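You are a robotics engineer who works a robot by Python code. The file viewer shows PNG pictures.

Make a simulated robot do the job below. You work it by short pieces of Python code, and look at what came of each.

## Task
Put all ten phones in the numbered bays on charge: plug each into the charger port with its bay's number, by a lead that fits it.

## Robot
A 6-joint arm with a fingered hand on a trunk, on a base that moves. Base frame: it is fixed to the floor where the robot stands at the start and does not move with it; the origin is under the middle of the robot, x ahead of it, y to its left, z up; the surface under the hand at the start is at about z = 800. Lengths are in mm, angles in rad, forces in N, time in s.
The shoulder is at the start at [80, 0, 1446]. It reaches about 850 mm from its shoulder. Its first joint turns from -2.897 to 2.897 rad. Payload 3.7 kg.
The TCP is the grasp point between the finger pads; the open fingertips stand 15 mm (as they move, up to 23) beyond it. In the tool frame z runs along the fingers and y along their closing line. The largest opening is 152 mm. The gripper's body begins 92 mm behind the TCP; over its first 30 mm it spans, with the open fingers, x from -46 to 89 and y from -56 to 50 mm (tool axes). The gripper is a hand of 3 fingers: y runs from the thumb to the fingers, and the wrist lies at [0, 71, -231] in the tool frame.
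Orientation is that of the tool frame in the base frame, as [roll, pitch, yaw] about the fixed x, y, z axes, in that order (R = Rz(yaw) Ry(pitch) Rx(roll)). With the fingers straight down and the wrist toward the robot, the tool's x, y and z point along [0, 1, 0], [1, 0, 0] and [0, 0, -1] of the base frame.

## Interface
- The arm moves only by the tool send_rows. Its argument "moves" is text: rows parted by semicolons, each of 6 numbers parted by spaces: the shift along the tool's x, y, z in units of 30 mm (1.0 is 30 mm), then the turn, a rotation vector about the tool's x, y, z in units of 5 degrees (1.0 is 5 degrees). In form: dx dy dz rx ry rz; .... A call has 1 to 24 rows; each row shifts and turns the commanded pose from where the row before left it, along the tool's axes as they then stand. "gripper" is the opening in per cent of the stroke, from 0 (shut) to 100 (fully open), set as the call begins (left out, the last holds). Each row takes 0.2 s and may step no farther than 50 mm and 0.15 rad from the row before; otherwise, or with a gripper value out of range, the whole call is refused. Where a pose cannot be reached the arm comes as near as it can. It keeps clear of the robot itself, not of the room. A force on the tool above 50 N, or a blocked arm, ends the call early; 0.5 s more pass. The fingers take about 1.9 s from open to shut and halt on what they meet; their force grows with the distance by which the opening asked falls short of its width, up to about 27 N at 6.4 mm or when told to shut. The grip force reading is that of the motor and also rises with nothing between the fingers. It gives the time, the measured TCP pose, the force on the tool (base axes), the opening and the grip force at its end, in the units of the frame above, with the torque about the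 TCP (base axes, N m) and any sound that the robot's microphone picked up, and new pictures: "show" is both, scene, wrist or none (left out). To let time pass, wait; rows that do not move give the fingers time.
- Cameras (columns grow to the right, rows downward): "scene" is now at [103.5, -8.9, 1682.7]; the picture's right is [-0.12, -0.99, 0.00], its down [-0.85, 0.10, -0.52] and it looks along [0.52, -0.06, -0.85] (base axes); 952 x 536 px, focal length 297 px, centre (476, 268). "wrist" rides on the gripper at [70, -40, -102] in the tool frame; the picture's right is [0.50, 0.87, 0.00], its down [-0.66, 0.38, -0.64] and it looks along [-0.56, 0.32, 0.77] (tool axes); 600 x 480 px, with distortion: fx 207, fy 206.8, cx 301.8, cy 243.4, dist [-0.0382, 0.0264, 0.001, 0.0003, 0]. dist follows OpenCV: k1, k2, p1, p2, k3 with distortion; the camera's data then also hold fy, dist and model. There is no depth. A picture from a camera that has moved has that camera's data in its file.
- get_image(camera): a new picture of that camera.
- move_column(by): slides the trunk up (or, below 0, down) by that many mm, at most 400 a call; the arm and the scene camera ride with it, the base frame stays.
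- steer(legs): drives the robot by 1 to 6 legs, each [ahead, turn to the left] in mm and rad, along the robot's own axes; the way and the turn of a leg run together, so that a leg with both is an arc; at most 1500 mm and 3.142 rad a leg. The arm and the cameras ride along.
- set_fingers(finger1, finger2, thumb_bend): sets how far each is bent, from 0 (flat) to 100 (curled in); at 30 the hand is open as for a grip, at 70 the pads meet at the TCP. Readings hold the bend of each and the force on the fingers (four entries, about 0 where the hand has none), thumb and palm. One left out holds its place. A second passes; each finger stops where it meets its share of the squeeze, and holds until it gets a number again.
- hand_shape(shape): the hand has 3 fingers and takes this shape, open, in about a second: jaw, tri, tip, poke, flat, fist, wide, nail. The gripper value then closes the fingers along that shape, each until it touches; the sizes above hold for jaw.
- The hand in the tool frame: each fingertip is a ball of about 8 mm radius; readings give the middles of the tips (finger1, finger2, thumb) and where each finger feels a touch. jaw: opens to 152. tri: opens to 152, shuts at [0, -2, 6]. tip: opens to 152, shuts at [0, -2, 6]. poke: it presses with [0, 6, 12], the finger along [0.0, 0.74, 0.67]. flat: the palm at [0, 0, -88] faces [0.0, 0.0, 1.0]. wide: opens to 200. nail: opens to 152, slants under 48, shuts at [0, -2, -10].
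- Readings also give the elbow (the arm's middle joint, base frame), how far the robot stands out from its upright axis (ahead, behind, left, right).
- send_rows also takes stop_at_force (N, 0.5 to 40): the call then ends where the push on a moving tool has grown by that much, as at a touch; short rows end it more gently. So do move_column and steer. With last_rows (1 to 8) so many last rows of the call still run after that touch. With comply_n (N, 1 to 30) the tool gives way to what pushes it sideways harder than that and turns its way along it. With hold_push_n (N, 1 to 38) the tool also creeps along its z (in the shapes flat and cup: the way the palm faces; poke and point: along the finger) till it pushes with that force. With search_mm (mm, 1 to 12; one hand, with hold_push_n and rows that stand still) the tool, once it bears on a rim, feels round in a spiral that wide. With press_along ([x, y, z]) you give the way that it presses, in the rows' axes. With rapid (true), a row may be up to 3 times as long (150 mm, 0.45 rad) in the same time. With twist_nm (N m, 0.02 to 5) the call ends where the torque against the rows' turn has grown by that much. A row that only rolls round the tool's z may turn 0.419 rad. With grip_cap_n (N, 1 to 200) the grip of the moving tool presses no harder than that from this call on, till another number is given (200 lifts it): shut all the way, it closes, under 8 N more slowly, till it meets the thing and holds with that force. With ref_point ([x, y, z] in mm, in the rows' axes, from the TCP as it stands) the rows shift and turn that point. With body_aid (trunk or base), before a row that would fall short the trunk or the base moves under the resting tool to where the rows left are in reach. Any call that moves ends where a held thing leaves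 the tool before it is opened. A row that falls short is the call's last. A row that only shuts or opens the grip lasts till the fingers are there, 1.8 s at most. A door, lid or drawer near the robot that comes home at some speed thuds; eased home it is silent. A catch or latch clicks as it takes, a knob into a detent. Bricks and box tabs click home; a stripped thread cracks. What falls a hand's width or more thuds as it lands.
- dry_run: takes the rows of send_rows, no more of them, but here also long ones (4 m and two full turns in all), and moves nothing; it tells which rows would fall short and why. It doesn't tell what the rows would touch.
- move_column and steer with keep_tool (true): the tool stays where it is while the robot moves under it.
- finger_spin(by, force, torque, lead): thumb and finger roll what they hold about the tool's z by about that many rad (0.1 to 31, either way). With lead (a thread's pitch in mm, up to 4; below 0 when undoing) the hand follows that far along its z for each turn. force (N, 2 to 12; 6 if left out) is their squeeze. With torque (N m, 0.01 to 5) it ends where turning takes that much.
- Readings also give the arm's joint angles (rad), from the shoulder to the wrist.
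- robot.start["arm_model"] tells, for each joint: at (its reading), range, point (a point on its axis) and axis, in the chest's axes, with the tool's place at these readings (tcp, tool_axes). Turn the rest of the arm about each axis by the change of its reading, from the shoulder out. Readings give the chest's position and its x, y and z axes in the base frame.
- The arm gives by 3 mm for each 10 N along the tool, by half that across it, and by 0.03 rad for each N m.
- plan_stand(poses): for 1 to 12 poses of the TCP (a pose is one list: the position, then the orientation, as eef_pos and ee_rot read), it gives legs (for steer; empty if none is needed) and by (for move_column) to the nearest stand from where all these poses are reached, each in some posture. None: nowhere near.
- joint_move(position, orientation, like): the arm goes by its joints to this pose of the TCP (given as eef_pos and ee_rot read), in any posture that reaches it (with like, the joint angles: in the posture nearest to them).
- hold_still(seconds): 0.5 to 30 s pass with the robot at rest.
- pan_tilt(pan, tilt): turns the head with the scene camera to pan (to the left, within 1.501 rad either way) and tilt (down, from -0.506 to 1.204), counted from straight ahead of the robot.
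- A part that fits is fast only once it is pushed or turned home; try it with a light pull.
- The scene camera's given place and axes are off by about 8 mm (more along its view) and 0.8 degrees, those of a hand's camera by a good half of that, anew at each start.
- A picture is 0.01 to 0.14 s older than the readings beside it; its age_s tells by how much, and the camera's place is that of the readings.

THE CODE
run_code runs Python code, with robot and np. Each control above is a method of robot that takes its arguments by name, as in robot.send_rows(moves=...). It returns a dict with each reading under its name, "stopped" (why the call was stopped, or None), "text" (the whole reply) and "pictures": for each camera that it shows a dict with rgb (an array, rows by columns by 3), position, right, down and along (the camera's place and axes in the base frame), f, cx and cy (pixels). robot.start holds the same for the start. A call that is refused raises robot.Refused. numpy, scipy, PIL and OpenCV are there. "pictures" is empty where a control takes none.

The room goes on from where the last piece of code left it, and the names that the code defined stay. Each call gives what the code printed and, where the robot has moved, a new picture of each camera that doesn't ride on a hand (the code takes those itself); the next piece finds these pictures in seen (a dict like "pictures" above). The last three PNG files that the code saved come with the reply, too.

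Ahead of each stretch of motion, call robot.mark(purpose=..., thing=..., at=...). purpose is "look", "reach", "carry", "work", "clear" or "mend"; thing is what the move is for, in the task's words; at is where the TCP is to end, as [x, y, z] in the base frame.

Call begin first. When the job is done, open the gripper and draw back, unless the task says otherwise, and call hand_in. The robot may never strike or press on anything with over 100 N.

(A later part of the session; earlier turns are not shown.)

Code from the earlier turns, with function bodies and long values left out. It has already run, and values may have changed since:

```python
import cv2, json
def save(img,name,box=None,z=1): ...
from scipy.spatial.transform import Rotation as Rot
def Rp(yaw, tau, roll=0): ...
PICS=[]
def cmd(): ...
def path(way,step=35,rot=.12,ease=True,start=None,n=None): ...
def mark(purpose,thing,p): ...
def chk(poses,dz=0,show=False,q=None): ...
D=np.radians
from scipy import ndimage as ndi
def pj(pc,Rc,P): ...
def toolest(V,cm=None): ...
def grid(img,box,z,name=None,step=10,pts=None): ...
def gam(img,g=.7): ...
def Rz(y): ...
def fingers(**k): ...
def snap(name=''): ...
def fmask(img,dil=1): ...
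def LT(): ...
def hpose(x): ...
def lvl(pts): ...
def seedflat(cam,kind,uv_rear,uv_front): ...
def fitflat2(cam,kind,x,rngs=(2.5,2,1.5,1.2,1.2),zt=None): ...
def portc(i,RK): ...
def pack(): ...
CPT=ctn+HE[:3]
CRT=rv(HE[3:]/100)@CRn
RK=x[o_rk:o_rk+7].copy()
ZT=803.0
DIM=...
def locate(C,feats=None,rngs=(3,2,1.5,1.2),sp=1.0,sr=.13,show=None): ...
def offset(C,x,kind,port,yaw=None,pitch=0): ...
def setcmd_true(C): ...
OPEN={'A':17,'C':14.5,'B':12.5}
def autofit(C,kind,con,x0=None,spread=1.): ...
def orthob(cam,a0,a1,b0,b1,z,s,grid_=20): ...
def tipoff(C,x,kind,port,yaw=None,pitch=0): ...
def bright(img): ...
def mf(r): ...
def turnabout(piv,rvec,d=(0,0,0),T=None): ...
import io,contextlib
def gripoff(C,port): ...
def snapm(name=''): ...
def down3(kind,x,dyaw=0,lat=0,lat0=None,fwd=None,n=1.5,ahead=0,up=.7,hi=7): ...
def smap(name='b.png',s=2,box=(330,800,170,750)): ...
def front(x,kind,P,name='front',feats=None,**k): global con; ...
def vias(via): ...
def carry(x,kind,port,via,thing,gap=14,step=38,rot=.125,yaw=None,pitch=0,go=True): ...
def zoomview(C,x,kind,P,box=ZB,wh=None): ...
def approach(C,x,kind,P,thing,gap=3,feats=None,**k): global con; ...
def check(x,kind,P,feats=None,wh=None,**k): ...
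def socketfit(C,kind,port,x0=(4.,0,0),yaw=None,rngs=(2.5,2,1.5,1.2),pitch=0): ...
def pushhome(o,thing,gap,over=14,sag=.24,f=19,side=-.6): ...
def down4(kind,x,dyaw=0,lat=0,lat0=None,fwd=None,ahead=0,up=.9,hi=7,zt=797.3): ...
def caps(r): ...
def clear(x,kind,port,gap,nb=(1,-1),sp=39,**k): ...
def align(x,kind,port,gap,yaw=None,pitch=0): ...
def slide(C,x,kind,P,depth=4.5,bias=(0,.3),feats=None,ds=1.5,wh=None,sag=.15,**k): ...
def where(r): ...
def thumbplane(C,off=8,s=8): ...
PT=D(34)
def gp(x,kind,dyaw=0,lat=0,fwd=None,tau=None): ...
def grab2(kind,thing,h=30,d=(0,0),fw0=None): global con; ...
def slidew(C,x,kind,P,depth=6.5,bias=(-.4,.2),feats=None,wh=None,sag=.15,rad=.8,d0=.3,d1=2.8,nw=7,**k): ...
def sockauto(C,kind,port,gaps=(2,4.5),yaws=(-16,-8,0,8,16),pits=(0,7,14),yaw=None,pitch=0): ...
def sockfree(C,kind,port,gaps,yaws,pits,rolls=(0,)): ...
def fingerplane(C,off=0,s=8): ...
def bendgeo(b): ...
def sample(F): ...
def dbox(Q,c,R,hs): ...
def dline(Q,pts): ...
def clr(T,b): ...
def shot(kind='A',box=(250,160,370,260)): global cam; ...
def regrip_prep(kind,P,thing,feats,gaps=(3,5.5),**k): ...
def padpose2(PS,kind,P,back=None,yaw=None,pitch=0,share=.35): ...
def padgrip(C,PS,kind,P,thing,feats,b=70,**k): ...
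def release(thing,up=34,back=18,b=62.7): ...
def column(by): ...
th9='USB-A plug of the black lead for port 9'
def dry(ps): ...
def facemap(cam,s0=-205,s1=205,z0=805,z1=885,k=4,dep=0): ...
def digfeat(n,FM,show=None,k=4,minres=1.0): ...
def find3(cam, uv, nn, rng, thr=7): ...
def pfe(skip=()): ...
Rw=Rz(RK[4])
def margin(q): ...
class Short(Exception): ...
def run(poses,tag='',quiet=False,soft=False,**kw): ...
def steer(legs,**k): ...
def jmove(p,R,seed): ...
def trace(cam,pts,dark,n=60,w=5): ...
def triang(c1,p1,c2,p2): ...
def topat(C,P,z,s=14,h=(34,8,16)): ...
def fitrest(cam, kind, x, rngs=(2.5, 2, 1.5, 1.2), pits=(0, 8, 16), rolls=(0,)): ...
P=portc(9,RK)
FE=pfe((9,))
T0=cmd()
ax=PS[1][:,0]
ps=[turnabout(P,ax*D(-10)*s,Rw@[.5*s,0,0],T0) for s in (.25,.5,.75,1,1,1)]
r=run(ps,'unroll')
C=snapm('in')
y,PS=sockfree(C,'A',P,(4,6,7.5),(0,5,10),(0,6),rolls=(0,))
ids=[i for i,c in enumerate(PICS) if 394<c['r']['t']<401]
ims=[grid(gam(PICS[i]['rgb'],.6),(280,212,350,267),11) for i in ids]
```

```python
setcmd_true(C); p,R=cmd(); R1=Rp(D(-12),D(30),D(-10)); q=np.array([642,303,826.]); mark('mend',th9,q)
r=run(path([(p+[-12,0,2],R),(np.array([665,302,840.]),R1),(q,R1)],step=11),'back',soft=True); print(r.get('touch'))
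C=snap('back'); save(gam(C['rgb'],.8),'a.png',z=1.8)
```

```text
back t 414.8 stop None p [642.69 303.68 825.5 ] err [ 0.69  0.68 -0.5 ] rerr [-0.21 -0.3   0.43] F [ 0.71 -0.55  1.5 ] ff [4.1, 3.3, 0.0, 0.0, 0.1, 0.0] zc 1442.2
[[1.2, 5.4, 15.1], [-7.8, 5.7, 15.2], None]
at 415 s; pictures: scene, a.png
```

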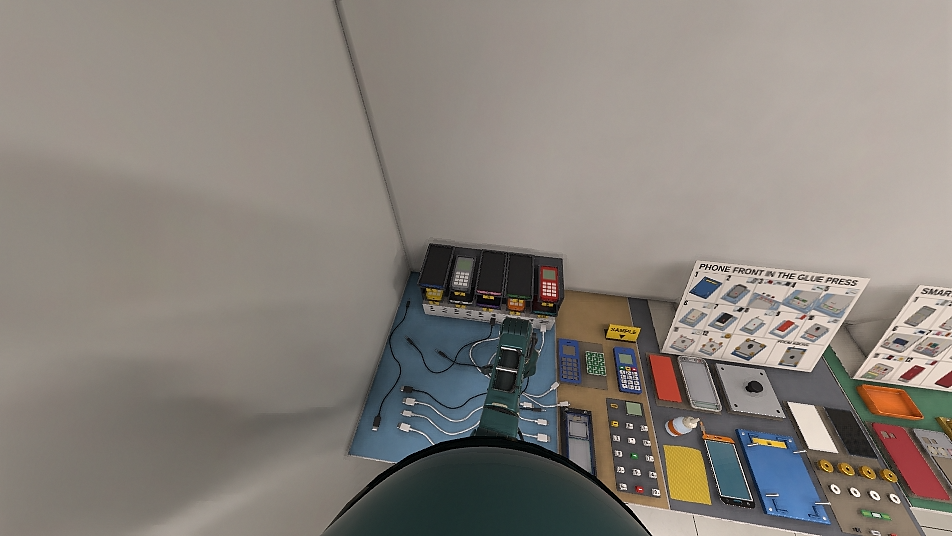

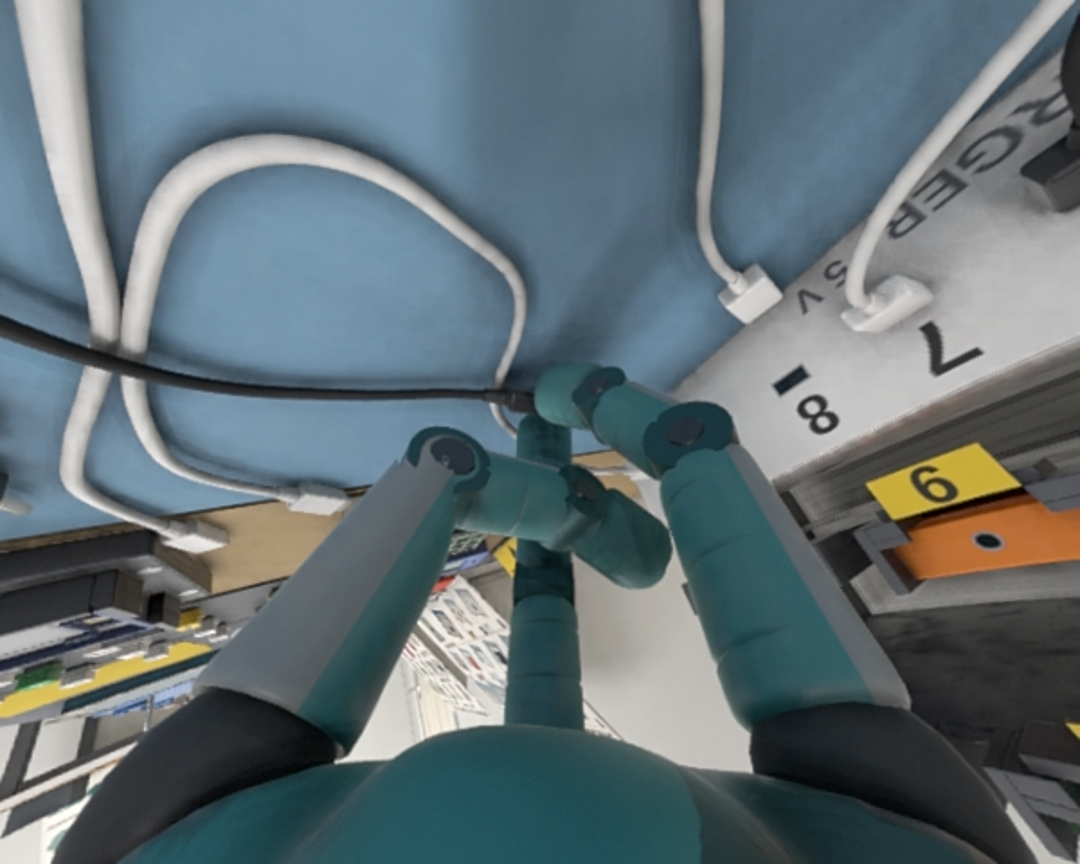

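```python
p,R=cmd(); r=run(path([(p+[6,2,8],R),(p+[14,4,14],R)],step=7),'lift',soft=True); print(r.get('touch'))
C=snap('back'); locate(C,FE); save(gam(C['rgb'],.8),'a.png',z=1.6); save(orthob(C['cam'],560,760,200,420,ZT+2,4),'b.png')
```

```text
lift t 416.3 stop None p [657.26 306.19 838.8 ] err [ 1.26 -0.81 -1.2 ] rerr [-0.24 -0.18  0.41] F [0.14 0.02 0.2 ] ff [2.8, 2.3, 0.1, 0.0, 0.1, 0.0] zc 1442.2
[[2.0, 6.3, 16.0], [-6.9, 6.9, 15.1], None]
locate [-0.04 -1.07  0.23 -0.02 -0.    0.02] sd [0.24 0.14 0.16] rms 0.19 [('P8', 24), ('D6', 18), ('D7', 33), ('D8', 54), ('D10', 49)]
at 416 s; pictures: scene, a.png, b.png
```

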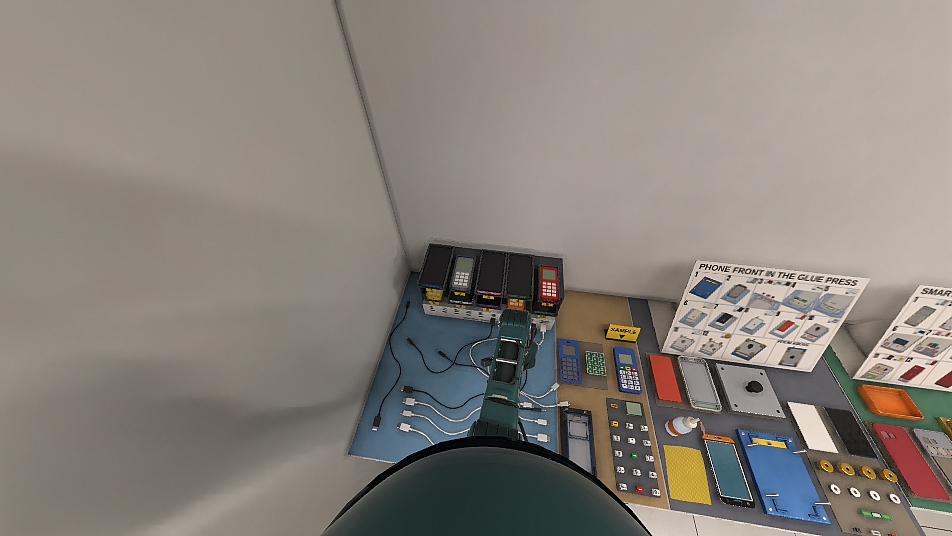

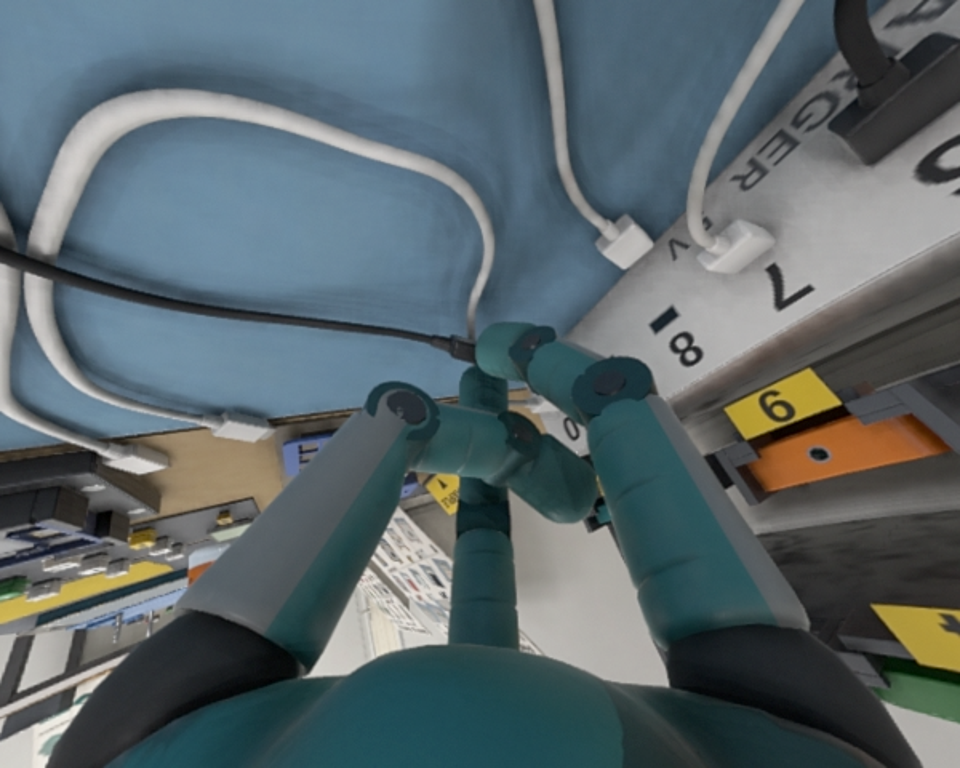

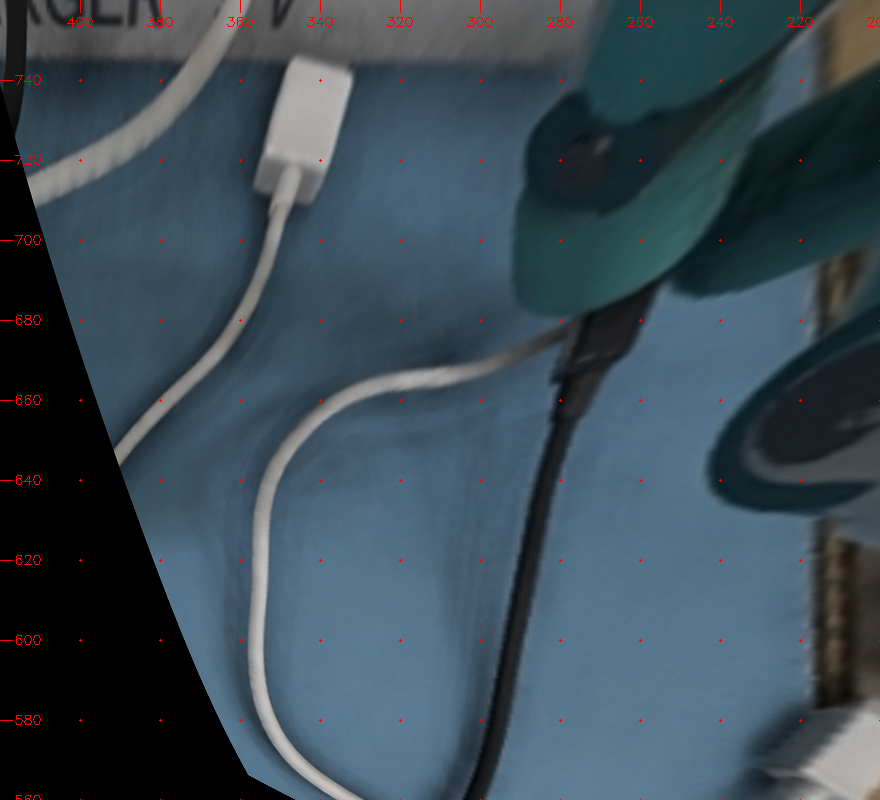

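```python
p,R=cmd(); q=np.array([616,304,826.5]); r=run(path([(p+[-8,0,7],R),(q+[3,0,17],R),(q,R)],step=11),'down',soft=True); print(r.get('touch'))
fingers(finger1=62,finger2=62)
H=(np.array([614,302,838.]),Rp(D(-12),PT)); mark('reach',th9,[616,298,798])
r=run(path([(q+[-1,0,14],R)],step=9,ease=False),'up',quiet=True); r=run(path([H],step=2,rot=.04),'hover',gripper=OPEN['A']); fingers(thumb_bend=100)
C=snap('hover'); locate(C,FE); cam=C['cam']; save(gam(C['rgb'],.8),'b.png',z=1.6); save(grid(gam(C['rgb'],.7),(230,150,370,270),8),'a.png')
```

```text
down t 418.1 stop None p [616.18 303.06 827.4 ] err [ 0.18 -0.94  0.9 ] rerr [-0.26 -0.29  0.37] F [0.84 0.11 0.8 ] ff [3.9, 3.0, 0.0, 0.0, 0.1, 0.0] zc 1442.2
[[1.7, 5.7, 16.4], [-6.9, 5.8, 15.8], None]
fingers None [62.0, 59.0, 100.0] [(23.4, 6.3), (27.7, 9.0), (-30.1, -39.6)] [0.1, 0.0, 0.0, 0.0, 0.0, 0.0]
hover t 422.3 stop None p [614.41 302.41 838.3 ] err [0.41 0.41 0.3 ] rerr [-0.45  0.09 -0.03] F [ 0.16 -1.26  0.1 ] ff [0.0, 0.0, 0.1, 0.0, 0.0, 0.0] zc 1442.2
fingers None [69.0, 70.0, 98.0] [(20.0, -10.0), (20.3, -9.6), (-27.6, -37.7)] [0.1, 0.0, 0.1, 0.0, 0.0, 0.0]
locate [ 0.59 -0.44 -0.48 -0.07  0.02  0.03] sd [0.27 0.19 0.21] rms 0.28 [('P8', 24), ('D6', 41), ('D7', 33), ('D8', 48), ('D10', 78)]
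at 424 s; pictures: scene, b.png, a.png
```

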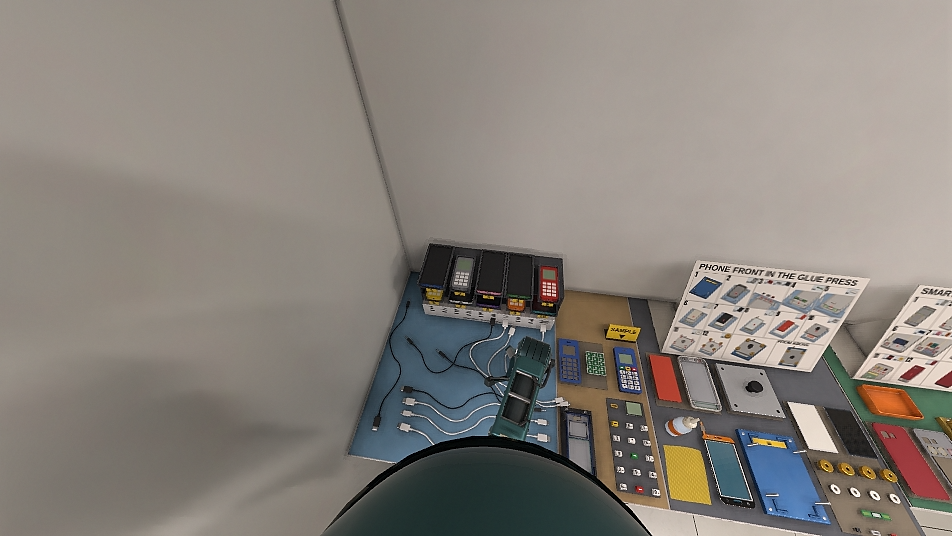

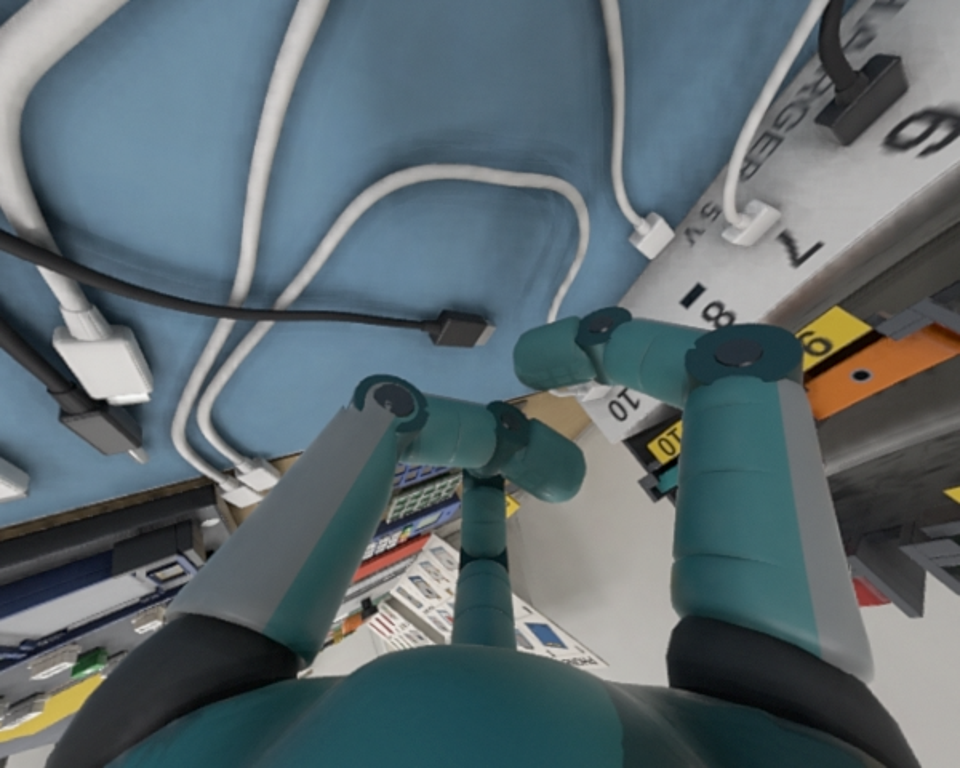

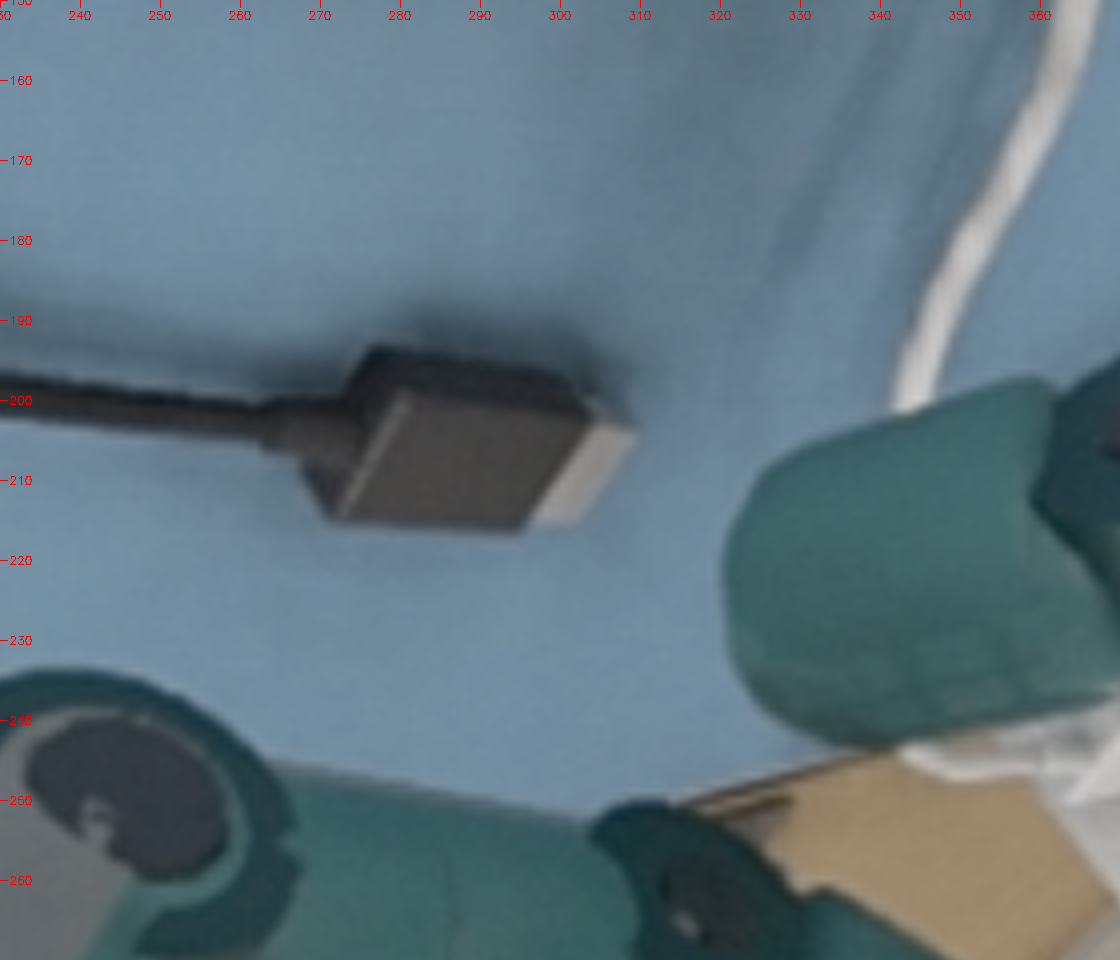

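```python
print([(i,c['name'],c['r']['t']) for i,c in enumerate(PICS) if c['name'] in('down','lift','hover','closed')])
ids=[i for i,c in enumerate(PICS) if c['name']=='down'][-6:]
save(np.vstack([np.hstack([grid(gam(PICS[i]['rgb'],.6),(275,212,345,267),8) for i in ids[k:k+3]]) for k in (0,3)]),'a.png')
```

```text
[(33, 'hover', 116.0), (35, 'closed', 120.3), (36, 'lift', 121.8), (38, 'hover', 127.4), (39, 'hover', 131.8), (41, 'hover', 131.8), (43, 'down', 134.8), (44, 'closed', 135.8), (45, 'lift', 137.1), (60, 'hover', 164.9), (62, 'down', 167.8), (63, 'closed', 169.8), (64, 'lift', 171.3), (73, 'hover', 197.1), (74, 'down', 200.5), (75, 'closed', 201.5), (76, 'lift', 203.3), (77, 'hover', 208.2), (78, 'hover', 208.2), (79, 'down', 211.6), (80, 'closed', 212.6), (81, 'lift', 214.1), (95, 'hover', 240.5), (96, 'hover', 240.5), (97, 'down', 244.2), (98, 'closed', 245.1), (99, 'lift', 246.3), (114, 'hover', 279.1), (115, 'hover', 279.1), (116, 'hover', 280.6), (117, 'down', 283.8), (118, 'closed', 285.0), (119, 'lift', 286.1), (129, 'hover', 312.4), (130, 'hover', 318.4), (131, 'down', 321.9), (132, 'closed', 323.1), (133, 'lift', 324.5), (158, 'hover', 386.9), (159, 'down', 390.6), (160, 'closed', 391.7), (161, 'lift', 393.0), (175, 'hover', 423.6)]
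at 424 s; pictures: a.png
```

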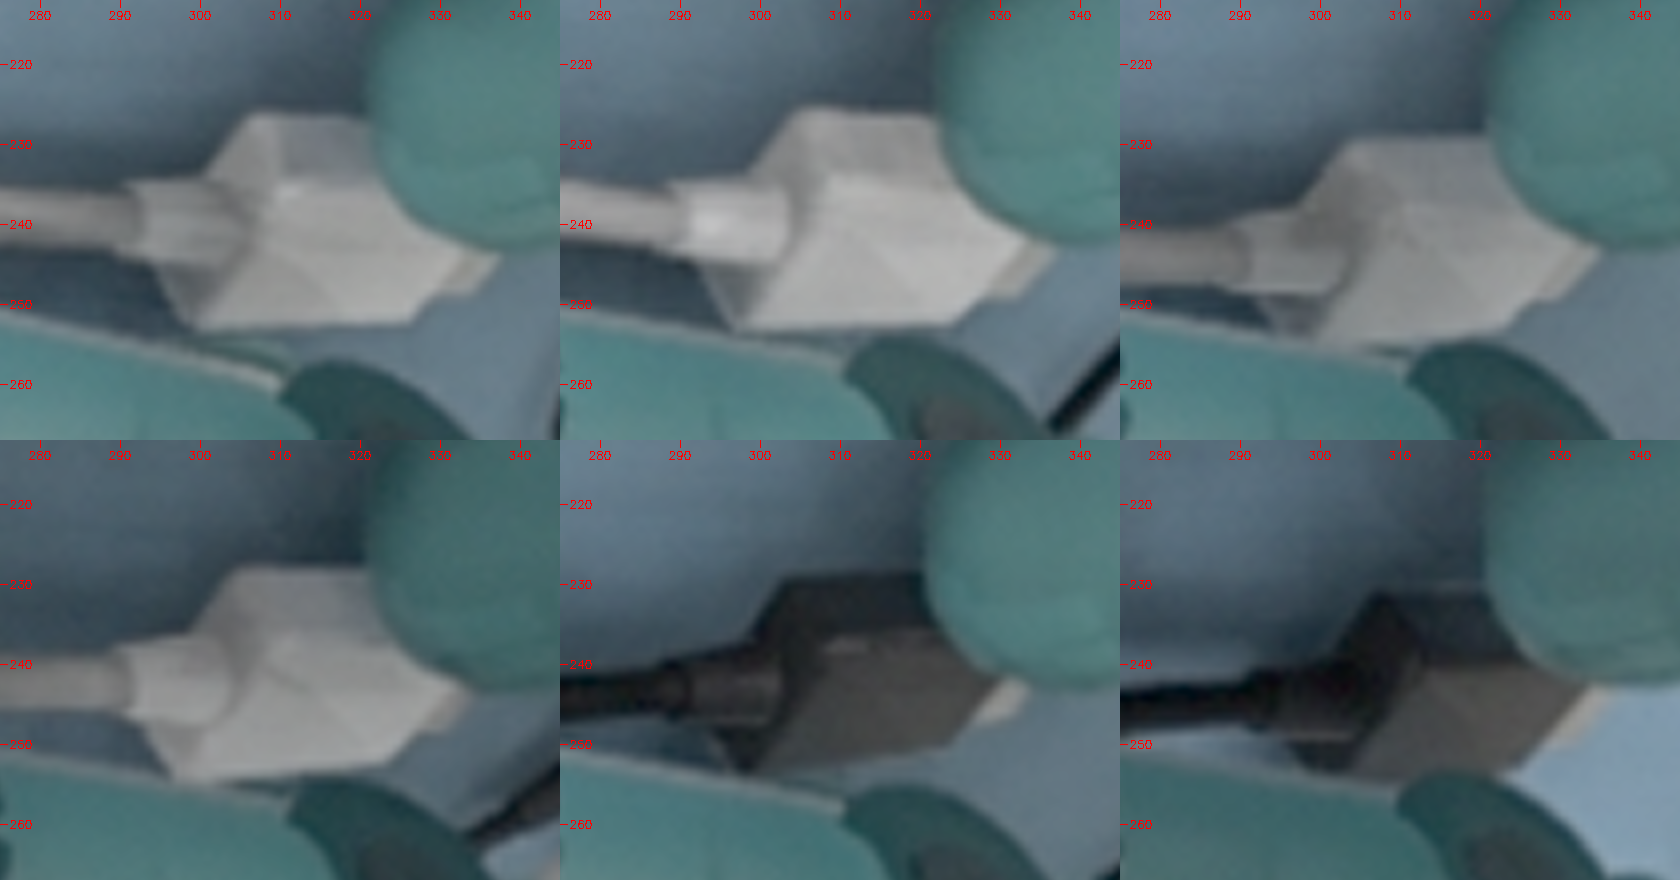

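```python
from scipy.spatial import ConvexHull
BEV={'A':.7,'C':1.0,'B':.8}
def bevbox(c,hs,b):
    # faces of a bevelled box: (name, normal, corner list)
    F=[]
    def pt(s,ax): q=np.array(s)*(hs-b); q[ax]=s[ax]*hs[ax]; return c+q
    for ax in range(3):
        j,k=[a for a in range(3) if a!=ax]
        for s in(-1,1):
            P_=[]
            for sj,sk in((-1,-1),(-1,1),(1,1),(1,-1)): sg=[0,0,0]; sg[ax]=s; sg[j]=sj; sg[k]=sk; P_.append(pt(np.array(sg,float),ax))
            n=np.zeros(3); n[ax]=s; F.append((n,np.array(P_)))
        for sj in(-1,1):
            for sk in(-1,1):
                P_=[]
                for s,a2 in((-1,j),(-1,k),(1,k),(1,j)): sg=[0,0,0]; sg[ax]=s; sg[j]=sj; sg[k]=sk; P_.append(pt(np.array(sg,float),a2))
                n=np.zeros(3); n[j]=sj; n[k]=sk; F.append((n,np.array(P_)))
    for s in itertools.product((-1,1),repeat=3): F.append((np.array(s,float),np.array([pt(np.array(s,float),a) for a in range(3)])))
    return F
import itertools
def geom(kind,dim=None,b=None):
    L,W,Hh,l,w,h=dim or DIM[kind]; body=bevbox(np.array([-L/2,0,0]),np.array([L,W,Hh])/2,b or BEV[kind]); sh=bevbox(np.array([l/2-.5,0,0]),np.array([l+1,w,h])/2,{'A':.25,'C':.65,'B':.75}[kind])
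    a=np.linspace(0,2*np.pi,12,endpoint=False); rel=np.array([[xx,rr*np.cos(t),rr*np.sin(t)] for xx,rr in((-L,2.9),(-L-9,2.9),(-L-22,5)) for t in a])
    return body,sh,rel
SS=6
def rend(pc,Rc,p,R,G_,box,face=None):
    x0,y0,x1,y1=box; lab=np.zeros(((y1-y0)*SS,(x1-x0)*SS),np.uint8); o=R.T@(pc-p); body,sh,rel=G_
    def poly(Q,v,im=lab):
        uv=(pj(pc,Rc,p+Q@R.T)-[x0-.5,y0-.5])*SS-.5; cv2.fillConvexPoly(im,np.round(uv*16).astype(np.int32),int(v),8,4)
    for grp,FF in((1,sh),(0,body)):
        for n,Q in sorted(FF,key=lambda f:-np.abs(f[0]).sum()):
            if n@(o-Q[0])<=0: continue
            if grp: v=8 if n[2]>0 else 9
            else:
                key=tuple(int(t) for t in n)
                v={(0,0,1):1,(0,1,0):2,(-1,0,0):3,(0,1,1):4,(-1,0,1):5,(-1,1,0):6,(-1,1,1):5}.get(key) or (1 if n[2]>0 else 2 if n[1]>0 else 3 if n[0]<0 else 7)
            poly(Q,v)
    return lab
def cover(lab,ks,sig):
    h,w=lab.shape; M=np.stack([cv2.resize((lab==k).astype(np.float32),(w//2,h//2),interpolation=cv2.INTER_AREA) for k in ks],-1)
    M=cv2.GaussianBlur(M,(0,0),sig*SS/2).reshape(h//2,w//2,-1); return cv2.resize(M,(w//SS,h//SS),interpolation=cv2.INTER_AREA).reshape(h//SS,w//SS,-1)
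def photofit(rgb,pc,Rc,kind,pose,y0,sy,prior=None,occ='left',G_=None,its=4,sig=.55,view=None,shell=True,extra=None):
    G_=G_ or geom(kind); y=np.array(y0,float); p,R=pose(y); uvc=pj(pc,Rc,p-R[:,0]*DIM[kind][0]*.38)[0]; hh=int(max(24,4300/np.linalg.norm(p-pc)))
    box=(int(uvc[0])-hh,int(uvc[1])-hh+4,int(uvc[0])+hh,int(uvc[1])+hh-4); x0,y0_,x1,y1=box
    I=255*(rgb[y0_:y1,x0:x1].astype(np.float32)/255)**.75; tm=fmask(rgb,0)[y0_:y1,x0:x1]; VV,UU=np.mgrid[y0_:y1,x0:x1]; ks=list(range(1,10))
    for it in range(its):
        p,R=pose(y); lab=rend(pc,Rc,p,R,G_,box); M=cover(lab,ks,sig); S_=M.sum(2); inside=S_>.97; sil=S_>.03
        lb,n=ndi.label(ndi.binary_opening(tm,iterations=1)); oc=np.zeros_like(tm)
        for i in range(1,n+1):
            if ((lb==i)&ndi.binary_erosion(inside,iterations=2)).sum()>6: oc|=lb==i
        if callable(occ): oc=occ(UU,VV,tm,oc)
        oc=ndi.binary_dilation(oc,iterations=2)
        rm=np.zeros(tm.shape,np.uint8); cv2.fillConvexPoly(rm,cv2.convexHull(np.round((pj(pc,Rc,p+G_[2]@R.T)-[x0,y0_])*16).astype(np.int32)),1,8,4); oc|=ndi.binary_dilation(rm>0)
        if not shell: oc|=(M[...,7:].sum(2)>.05)&(M[...,:7].sum(2)<.02)
        if extra is not None: oc|=extra(UU,VV)
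        out=~ndi.binary_dilation(sil,iterations=1)&~oc; _,(iy,ix)=ndi.distance_transform_edt(~out,return_indices=True); bg=ndi.gaussian_filter(I[iy,ix],(.7,.7,0))
        use=ndi.binary_dilation(sil,iterations=1)&~oc; u_=(UU[use]-uvc[0])/15; v_=(VV[use]-uvc[1])/15; Iu=I[use]; bu=bg[use]; wt=np.ones(use.sum())
        def res(y,full=False):
            Mu=cover(rend(pc,Rc,*pose(y),G_,box),ks,sig)[use]; A_=np.c_[Mu,Mu[:,:3]*u_[:,None],Mu[:,:3]*v_[:,None],Mu[:,:1]*(u_*u_)[:,None]]; b_=Iu-(1-Mu.sum(1))[:,None]*bu
            Aw=A_*wt[:,None]; Rg=np.zeros((3,A_.shape[1]))
            for j,(k,a1,a2) in enumerate(((3,0,1),(4,0,2),(5,1,2))): Rg[j,k]=1; Rg[j,a1]=Rg[j,a2]=-.5
            lam=np.r_[np.full(9,1e-3),np.full(7,.5)]; c=np.linalg.solve(Aw.T@Aw+np.diag(lam)+Rg.T@Rg*np.array(1.0),Aw.T@(b_*wt[:,None])); e=b_-A_@c
            return e if full else (e*wt[:,None]).ravel()
        for k in range(3):
            e=res(y,True); en=np.linalg.norm(e,axis=1)/1.73; s0=max(2.5,1.5*np.median(en)); wt=1/np.sqrt(1+(en/(2.5*s0))**2); sc=s0*2.6
            f=lambda z: np.r_[res(z)/sc,prior(z) if prior else []]
            r0=f(y); J=np.stack([(f(y+np.eye(len(y))[i]*sy[i])-f(y-np.eye(len(y))[i]*sy[i]))/2 for i in range(len(y))],1); Hm=J.T@J+1e-3*np.eye(len(y)); d=-np.linalg.solve(Hm,J.T@r0)
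            m=np.abs(d).max(); d*=min(1,8/m); c0=r0@r0
            for a_ in (1.5,1,.4):
                r1=f(y+a_*d*sy)
                if r1@r1<c0: y=y+a_*d*sy; break
    e=res(y,True); rms=float(np.sqrt(np.mean(np.minimum((e**2).mean(1),400)))); sd=np.sqrt(np.diag(np.linalg.inv(Hm)))*sy
    if view is not None:
        Mo=I.copy(); Mo[use]=Iu-e; Mo[oc]*=.6; up=lambda A: cv2.resize((255*(A.clip(0,255)/255)**.8).astype(np.uint8),None,fx=6,fy=6,interpolation=cv2.INTER_CUBIC); view.append(np.vstack([up(I),up(Mo)]))
    return y,sd,rms
def lpose(y): return np.array(y[:3]),Rot.from_euler('ZYX',[y[3],-y[4],y[5]],degrees=True).as_matrix()
thumbocc=lambda UU,VV,tm,oc: oc&~((UU<319)&(VV>240)&(VV<=251+(UU-280)*.17))|(tm&(VV>250+(UU-280)*.17))
SY=np.array([.12,.12,.12,.6,.6,.8])
import time; vw=[]; t0=time.time()
for i in ids:
    c=PICS[i]; T=toolest(c); Rl=T[1]@LT(); e0=Rot.from_matrix(Rl.T@Rz(np.arctan2(Rl[1,0],Rl[0,0]))).as_euler('ZYX',degrees=True)
    with contextlib.redirect_stdout(io.StringIO()): xx=autofit(c,'A',np.array([6,0,8.]),x0=[18,0,8,0,-4,0])
    y,sd,rms=photofit(c['rgb'],CPT,CRT,'A',hpose,xx[:6],SY,prior=lambda z:(z-[18,0,8,0,-4,0])/[6,3,4,15,15,15],occ=thumbocc,view=vw)
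    print(i,'expect pitch,roll',(-e0[1]).round(1),e0[2].round(1),'edge',xx[:6].round(1),'photo',y.round(1),'sd',sd.round(2),round(rms,1))
print(time.time()-t0); h_=min(v.shape[0] for v in vw); save(np.hstack([v[:h_] for v in vw[1:5]]),'a.png')
```

```text
74 expect pitch,roll 0.1 -0.1 edge [20.8  0.3  8.   1.  -0.3 -4.8] photo [18.8  1.4  9.1 -0.5 -1.3 -4.8] sd [0.25 0.2  0.17 0.31 0.23 0.46] 5.8
79 expect pitch,roll -0.1 0.1 edge [19.6  0.2  8.   0.3 -0.4 -4.5] photo [17.   1.4  9.1 -2.  -2.3 -6.6] sd [0.19 0.15 0.14 0.23 0.18 0.4 ] 5.7
97 expect pitch,roll -3.8 -0.0 edge [16.7  0.1  8.9 -0.3 -6.4 -5.2] photo [15.6  0.5  9.2 -1.4 -7.4 -6.6] sd [0.23 0.22 0.16 0.26 0.19 0.53] 4.1
117 expect pitch,roll -3.9 0.1 edge [18.4  0.3  8.3  1.1 -2.8 -3.4] photo [16.5  1.1  9.3 -1.4 -4.3 -1.3] sd [0.24 0.19 0.17 0.25 0.19 0.36] 4.6
131 expect pitch,roll -4.0 0.0 edge [18.1  0.5  7.4  3.3 -4.4 -3.2] photo [20.4 -1.   6.   3.  -4.2 -0.8] sd [0.24 0.21 0.18 0.27 0.18 0.6 ] 4.1
159 expect pitch,roll -3.9 -0.1 edge [19.  -0.4  9.3 -0.5 -4.7  6.1] photo [22.2 -1.9  7.5  1.4 -4.5  0.9] sd [0.36 0.27 0.2  0.42 0.29 0.36] 5.0
39.09384369850159
at 424 s; pictures: a.png
```

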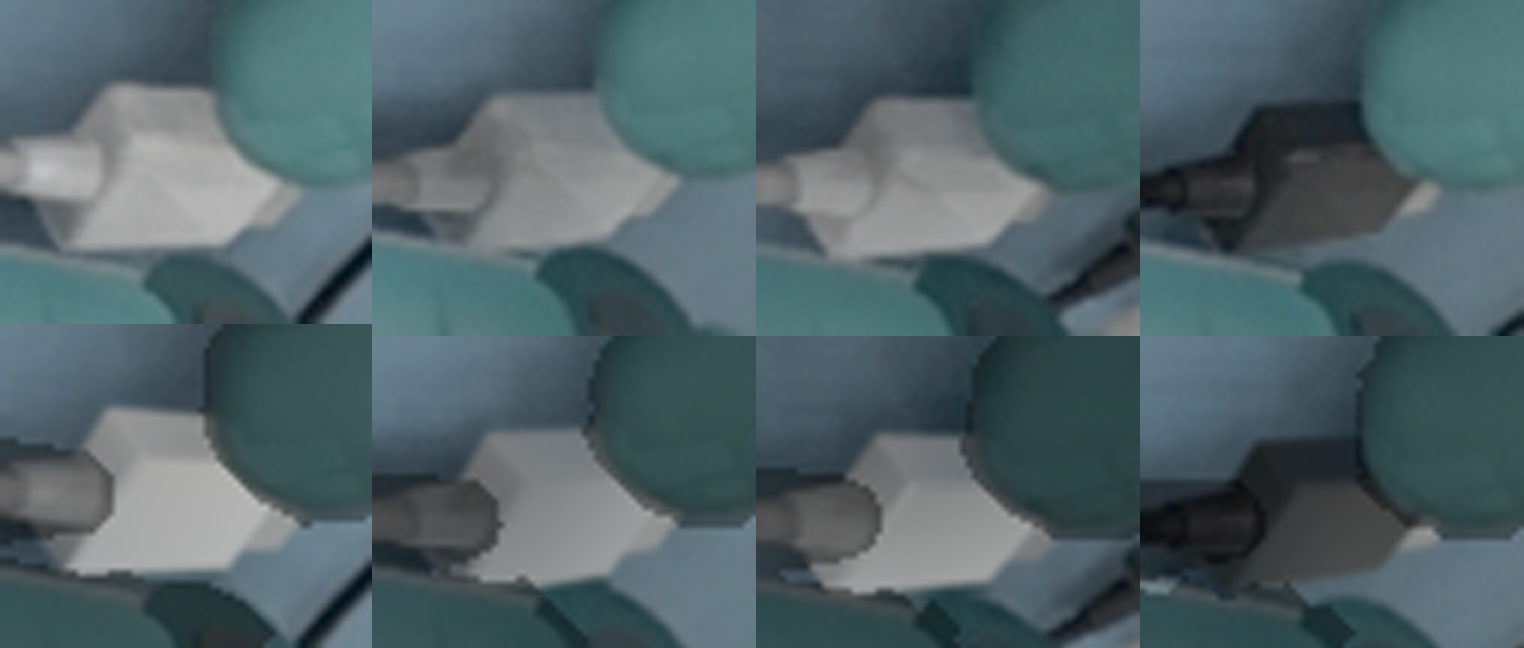

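```python
import inspect as _i
PF=_i.getsource(photofit)
PF=PF.replace("shell=True,extra=None):","shell=True,extra=None,gm=None,Gf=None):").replace("G_=G_ or geom(kind);","G_=G_ or geom(kind); gm=gm or GM[0]; Gf=Gf or (lambda y:G_);").replace("/255)**.75;","/255)**gm; I*=100/I.mean();").replace("rend(pc,Rc,p,R,G_,box)","rend(pc,Rc,p,R,Gf(y),box)").replace("*pose(y),G_,box)","*pose(y),Gf(y),box)").replace("(A.clip(0,255)/255)**.8","(A.clip(0,255)/255)**(.7/gm)")
GM=[1.0]; exec(PF)
def flatcal(i,gm,sig,x0=None,vw=None,occ='left'):
    c=PICS[i]; T=c.get('T') or toolest(c); pc,Rc=T[0]+T[1]@CPT,T[1]@CRT
    pose=lambda y:(np.array([y[0],y[1],ZT+y[5]/2]),Rz(D(y[2]))); Gf=lambda y: geom('A',(y[3],y[4],y[5])+tuple(DIM['A'][3:]),max(y[6],.1))
    y0=np.r_[x0[0],x0[1],np.degrees(x0[2]),23.9,15.7,7,.7]
    y,sd,rms=photofit(c['rgb'],pc,Rc,'A',pose,y0,np.array([.12,.12,.6,.15,.15,.12,.15]),prior=lambda z:(z[3:]-y0[3:])/[2,2,2,.5],occ=occ,gm=gm,sig=sig,Gf=Gf,its=2,view=vw); return y,rms
cam=C['cam']; x9=seedflat(cam,'A',(276,207),(300,209)); x9,*e=fitflat2(cam,'A',x9); print(x9[:2],np.degrees(x9[2]),e)
iw=[i for i,c in enumerate(PICS) if c['name']=='cable'][0]; xw,*e=fitflat2(PICS[iw]['cam'],'A',np.array([735,337,D(-14)]),rngs=(4,3,2,1.5,1.2)); print(iw,xw,e)
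t0=time.time()
for gm in (.75,1,1.6):
    for i,xx in ((175,x9),(158,np.array([665,293.7,D(-19.3)])),(iw,xw)):
        y,rms=flatcal(i,gm,.55,xx); print(gm,i,y.round(2),round(rms,2))
print(time.time()-t0)
```

```text
[636.26 289.2 ] -13.07778182473039 [0.76, 160, 165]
154 [735.5  338.22  -0.35] [1.25, 160, 166]
0.75 175 [635.58 289.77 -12.8   22.9   15.29   7.63   0.77] 3.52
0.75 158 [664.21 294.48 -18.49  22.88  15.36   7.7    0.83] 3.87
0.75 154 [735.4  338.33 -20.53  23.66  15.8    7.49   0.85] 3.08
1 175 [635.65 289.66 -12.74  22.84  15.26   7.43   0.61] 4.47
1 158 [664.23 294.46 -18.48  22.9   15.43   7.71   0.81] 4.83
1 154 [735.35 338.34 -20.43  23.58  15.74   7.49   0.82] 3.67
1.6 175 [635.61 289.7  -12.93  22.96  15.29   7.63   0.61] 6.36
1.6 158 [664.21 294.44 -18.64  23.07  15.5    7.85   0.83] 6.66
1.6 154 [735.66 338.29 -20.47  23.62  15.61   7.09   0.71] 5.37
6.948995113372803
at 424 s; pictures: none, as the robot has not moved
```

```python
GM[0]=.75
GEO={('A','w'):geom('A',(23.65,15.8,7.5,8.9,12.1,4.4),.85),('A','k'):geom('A',(22.9,15.35,7.65,9.3,12.1,4.4),.8)}
vw=[]
for i in ids:
    c=PICS[i]; col='k' if i>125 else 'w'
    x0={74:[18.8,1.4,9.1,0,0,0],79:[17,1.4,9.1,-1,0,0],97:[15.6,.5,9.2,-1,-4,0],117:[16.5,1.1,9.3,-1,-4,0],131:[18.1,.5,7.4,3,-4,0],159:[19,-.4,9.3,0,-4,0]}[i]
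    y,sd,rms=photofit(c['rgb'],CPT,CRT,'A',hpose,x0,SY,prior=lambda z:(z-[18,0,8,0,-4,0])/[6,3,4,15,15,15],occ=thumbocc,view=vw,G_=GEO['A',col],its=3)
    print(i,y.round(1),round(rms,1),'TCP z',toolest(c)[0][2].round(1))
for i,col,x0 in ((134,'k',[17.6,-.6,7.6,-9,-2,-6]),(139,'k',[18.3,-1.7,8.2,-13,6,-6]),(162,'k',[20.4,.8,5.9,2.8,-4,3]),(163,'k',[20.4,.8,5.9,2.8,-4,3])):
    c=PICS[i]; y,sd,rms=photofit(c['rgb'],CPT,CRT,'A',hpose,x0,SY,prior=lambda z:(z-x0)/[6,3,4,15,15,15],occ=thumbocc,view=vw,G_=GEO['A',col],its=4); print(i,c['name'],y.round(1),round(rms,1))
h_=min(v.shape[0] for v in vw); save(np.hstack([v[:h_] for v in vw[-4:]]),'a.png')
```

```text
74 [19.7  0.8  8.5  0.2 -0.7 -4.3] 6.5 TCP z 797.4
79 [16.7  1.6  9.4 -1.5 -1.8 -4.3] 5.8 TCP z 797.4
97 [16.6 -0.3  8.5 -1.4 -7.2 -6.2] 4.5 TCP z 796.8
117 [16.6  1.   9.2 -1.1 -4.   0. ] 5.7 TCP z 797.8
131 [20.6 -1.4  5.6  3.9 -3.5 -0.7] 5.0 TCP z 797.9
159 [21.7 -2.4  7.4  0.6 -3.4  0.8] 5.8 TCP z 796.2
134 draw [17.1 -0.3  7.4 -7.5 -2.7 -7.3] 6.8
139 near [ 17.7  -1.2   7.9 -11.1   5.1  -6. ] 6.5
162 front [20.1  0.6  6.2  3.1 -2.2  6.3] 5.7
163 near [19.2  1.2  6.8  2.5 -2.4  6.9] 5.6
at 424 s; pictures: a.png
```

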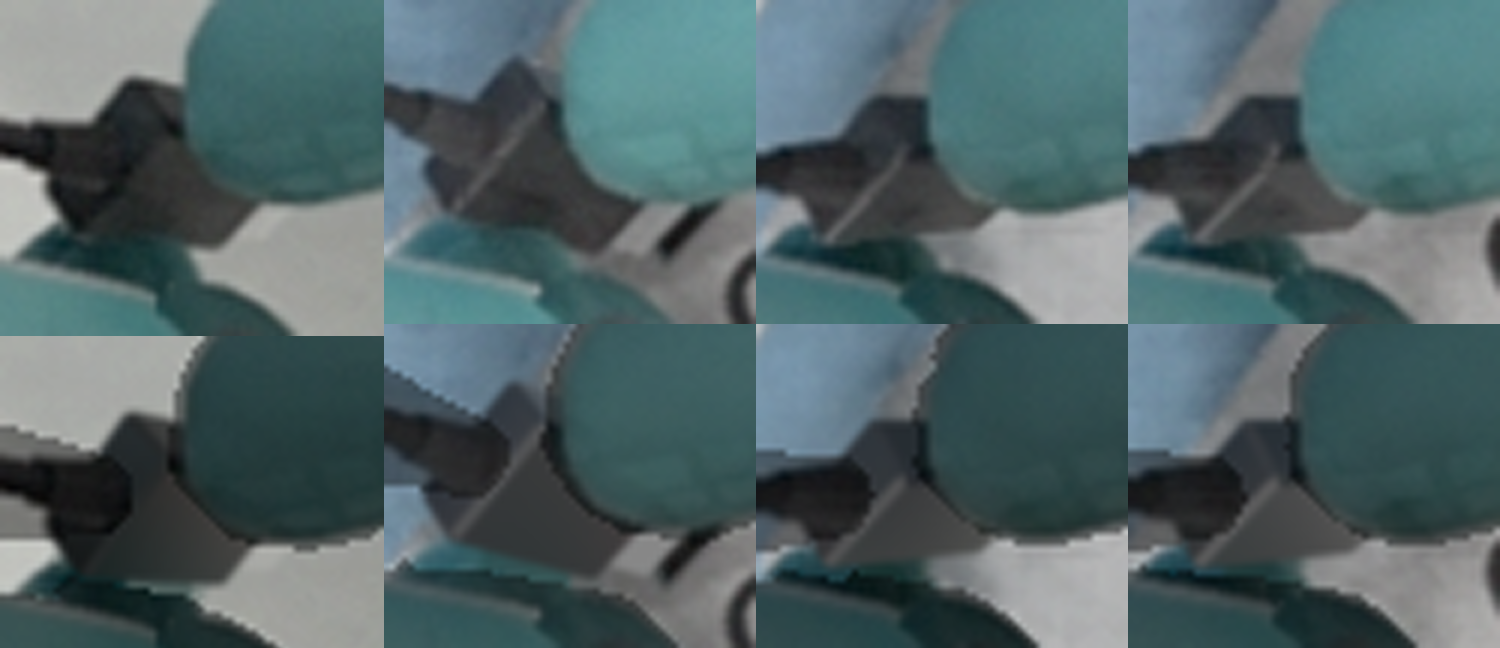

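```python
def heldfit(C,kind,col,x0,con,its=3,view=None,occ=thumbocc,sl=.35,tipat=None,sig0=(6,3,4,15,15,15)):
    x0=np.array(x0[:6],float)
    def pri(z):
        p,Rl=lpose(z); q=Rl.T@(con-p); o=[q[1]/sl,q[2]/2.5]
        if tipat is not None: o.append((tipoff(C,z,kind,tipat[0])[0]-tipat[1])/tipat[2])
        return np.r_[np.array(o)*1.6,(z-x0)/sig0]
    y,sd,rms=photofit(C['rgb'],CPT,CRT,kind,hpose,x0,SY,prior=pri,occ=occ,view=view,G_=GEO[kind,col],its=its); p,Rl=lpose(y); print('photo',y.round(2),'rms',round(rms,1),'contact',(Rl.T@(con-p)).round(1)); return y
def conof(r):
    t=r['touch']; c=LT().T@np.mean(t[:2],0); c[1]=(c[1]+(LT().T@np.mean(r['fingertips'][:2],0))[1])/2; return c
vw=[]
for i,col,pt,x0 in ((139,'k',9,[18,-1.3,8,-11,5,-6]),(140,'k',9,[16,-1.5,9,-13,0,-6]),(121,'w',7,None),(122,'w',7,None),(66,'w',8,None),(67,'w',8,None),(68,'w',8,None),(101,'w',7,None),(102,'w',7,None),(163,'k',9,[19.6,.9,6.5,2.8,-2.3,6.6])):
    c=PICS[i]; cn=conof(c['r'])
    if x0 is None:
        with contextlib.redirect_stdout(io.StringIO()): x0=autofit(c,'A',cn,x0=[17.5,cn[1],cn[2]+.5,0,-2,0])
    print(i,c['name'],np.round(x0[:6],1),mf(c['r'])); y=heldfit(c,'A',col,x0,cn,view=vw); offset(c,y,'A',portc(pt,RK))
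h_=min(v.shape[0] for v in vw); save(np.hstack([v[:h_] for v in vw[1:6]]),'a.png')
```

```text
139 near [ 18.   -1.3   8.  -11.    5.   -6. ] [-0.41  0.45 -0.4 ]
photo [ 17.68  -1.22   7.96 -11.32   5.25  -5.98] rms 6.4 contact [-12.1   0.5   0.2]
tip-port (fwd,left,up) [-2.29 -1.14 -0.91] angle (roll,-pitch,yaw) [-2.74 -1.57 -4.05]
140 in [ 16.   -1.5   9.  -13.    0.   -6. ] [-2.55 -0.37 -0.66]
photo [ 16.47  -1.23   6.57 -16.09  -1.56  -8.61] rms 6.5 contact [-13.1   0.1   1.2]
tip-port (fwd,left,up) [0.76 0.81 0.07] angle (roll,-pitch,yaw) [-5.14  5.92 -8.07]
121 near [18.  -0.5  6.5  1.9 -2.5 -0.3] [0.01 0.5  0.7 ]
photo [17.56  0.07  6.72  4.14 -1.16  2.33] rms 6.1 contact [-9.7 -0.3 -0.4]
tip-port (fwd,left,up) [-0.7   1.37 -0.87] angle (roll,-pitch,yaw) [ 1.77 -2.61  3.4 ]
122 in [17.8 -0.6  6.6  2.1 -2.8 -0.7] [-7.44 -1.29  0.45]
photo [17.08  0.06  6.57  3.88 -3.33  0.36] rms 6.4 contact [-9.  -0.5 -0.8]
tip-port (fwd,left,up) [ 2.54  0.65 -0.07] angle (roll,-pitch,yaw) [-0.16 -0.23  3.05]
66 near [ 16.2  -0.6   8.4  -3.1   3.4 -10.5] [-0.97  0.37 -0.1 ]
photo [15.64 -0.28  8.64 -2.46  3.6  -9.59] rms 6.0 contact [-8.1 -0.1 -1.8]
tip-port (fwd,left,up) [-4.11 -0.06  1.47] angle (roll,-pitch,yaw) [-2.17 -2.62  1.66]
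67 in [ 16.   -0.1   9.   -1.6   5.5 -10.2] [ 0.29  0.54 -0.7 ]
photo [15.25  0.11  9.12 -2.15  4.83 -8.48] rms 6.6 contact [-8.1 -0.2 -1.7]
tip-port (fwd,left,up) [0.09 1.27 0.32] angle (roll,-pitch,yaw) [-1.19 -3.95  1.93]
68 in [ 15.6  -0.3   9.3  -3.1   8.1 -11.5] [-3.95 -1.12 -0.32]
photo [14.69  0.28  9.71 -2.53  7.85 -9.68] rms 6.8 contact [-7.6 -0.4 -1.8]
tip-port (fwd,left,up) [1.34 0.9  0.3 ] angle (roll,-pitch,yaw) [-2.34 -6.56  0.97]
101 near [18.9 -0.1  7.3 -0.6 -2.3  0.3] [-0.23 -0.46 -0.2 ]
photo [17.41  0.25  7.45 -0.35 -2.23 -1.97] rms 5.5 contact [-9.8 -0.3 -1.1]
tip-port (fwd,left,up) [-3.34  1.07  1.3 ] angle (roll,-pitch,yaw) [ 0.24 -1.51  1.56]
102 in [18.6 -0.   6.4 -0.5 -6.  -2.7] [-4.97  1.99 -0.65]
photo [17.23  0.4   6.94 -0.05 -5.66 -1.58] rms 6.2 contact [-9.9 -0.5 -1.3]
tip-port (fwd,left,up) [ 1.65 -0.24  0.04] angle (roll,-pitch,yaw) [0.54 2.13 2.  ]
163 near [19.6  0.9  6.5  2.8 -2.3  6.6] [-0.22  0.04 -0.1 ]
photo [19.68  0.82  6.61  2.58 -1.84  7.19] rms 5.7 contact [-11.9   0.   -0.6]
tip-port (fwd,left,up) [-3.67 -0.64  0.57] angle (roll,-pitch,yaw) [ 4.59 -1.13  0.18]
at 424 s; pictures: a.png
```

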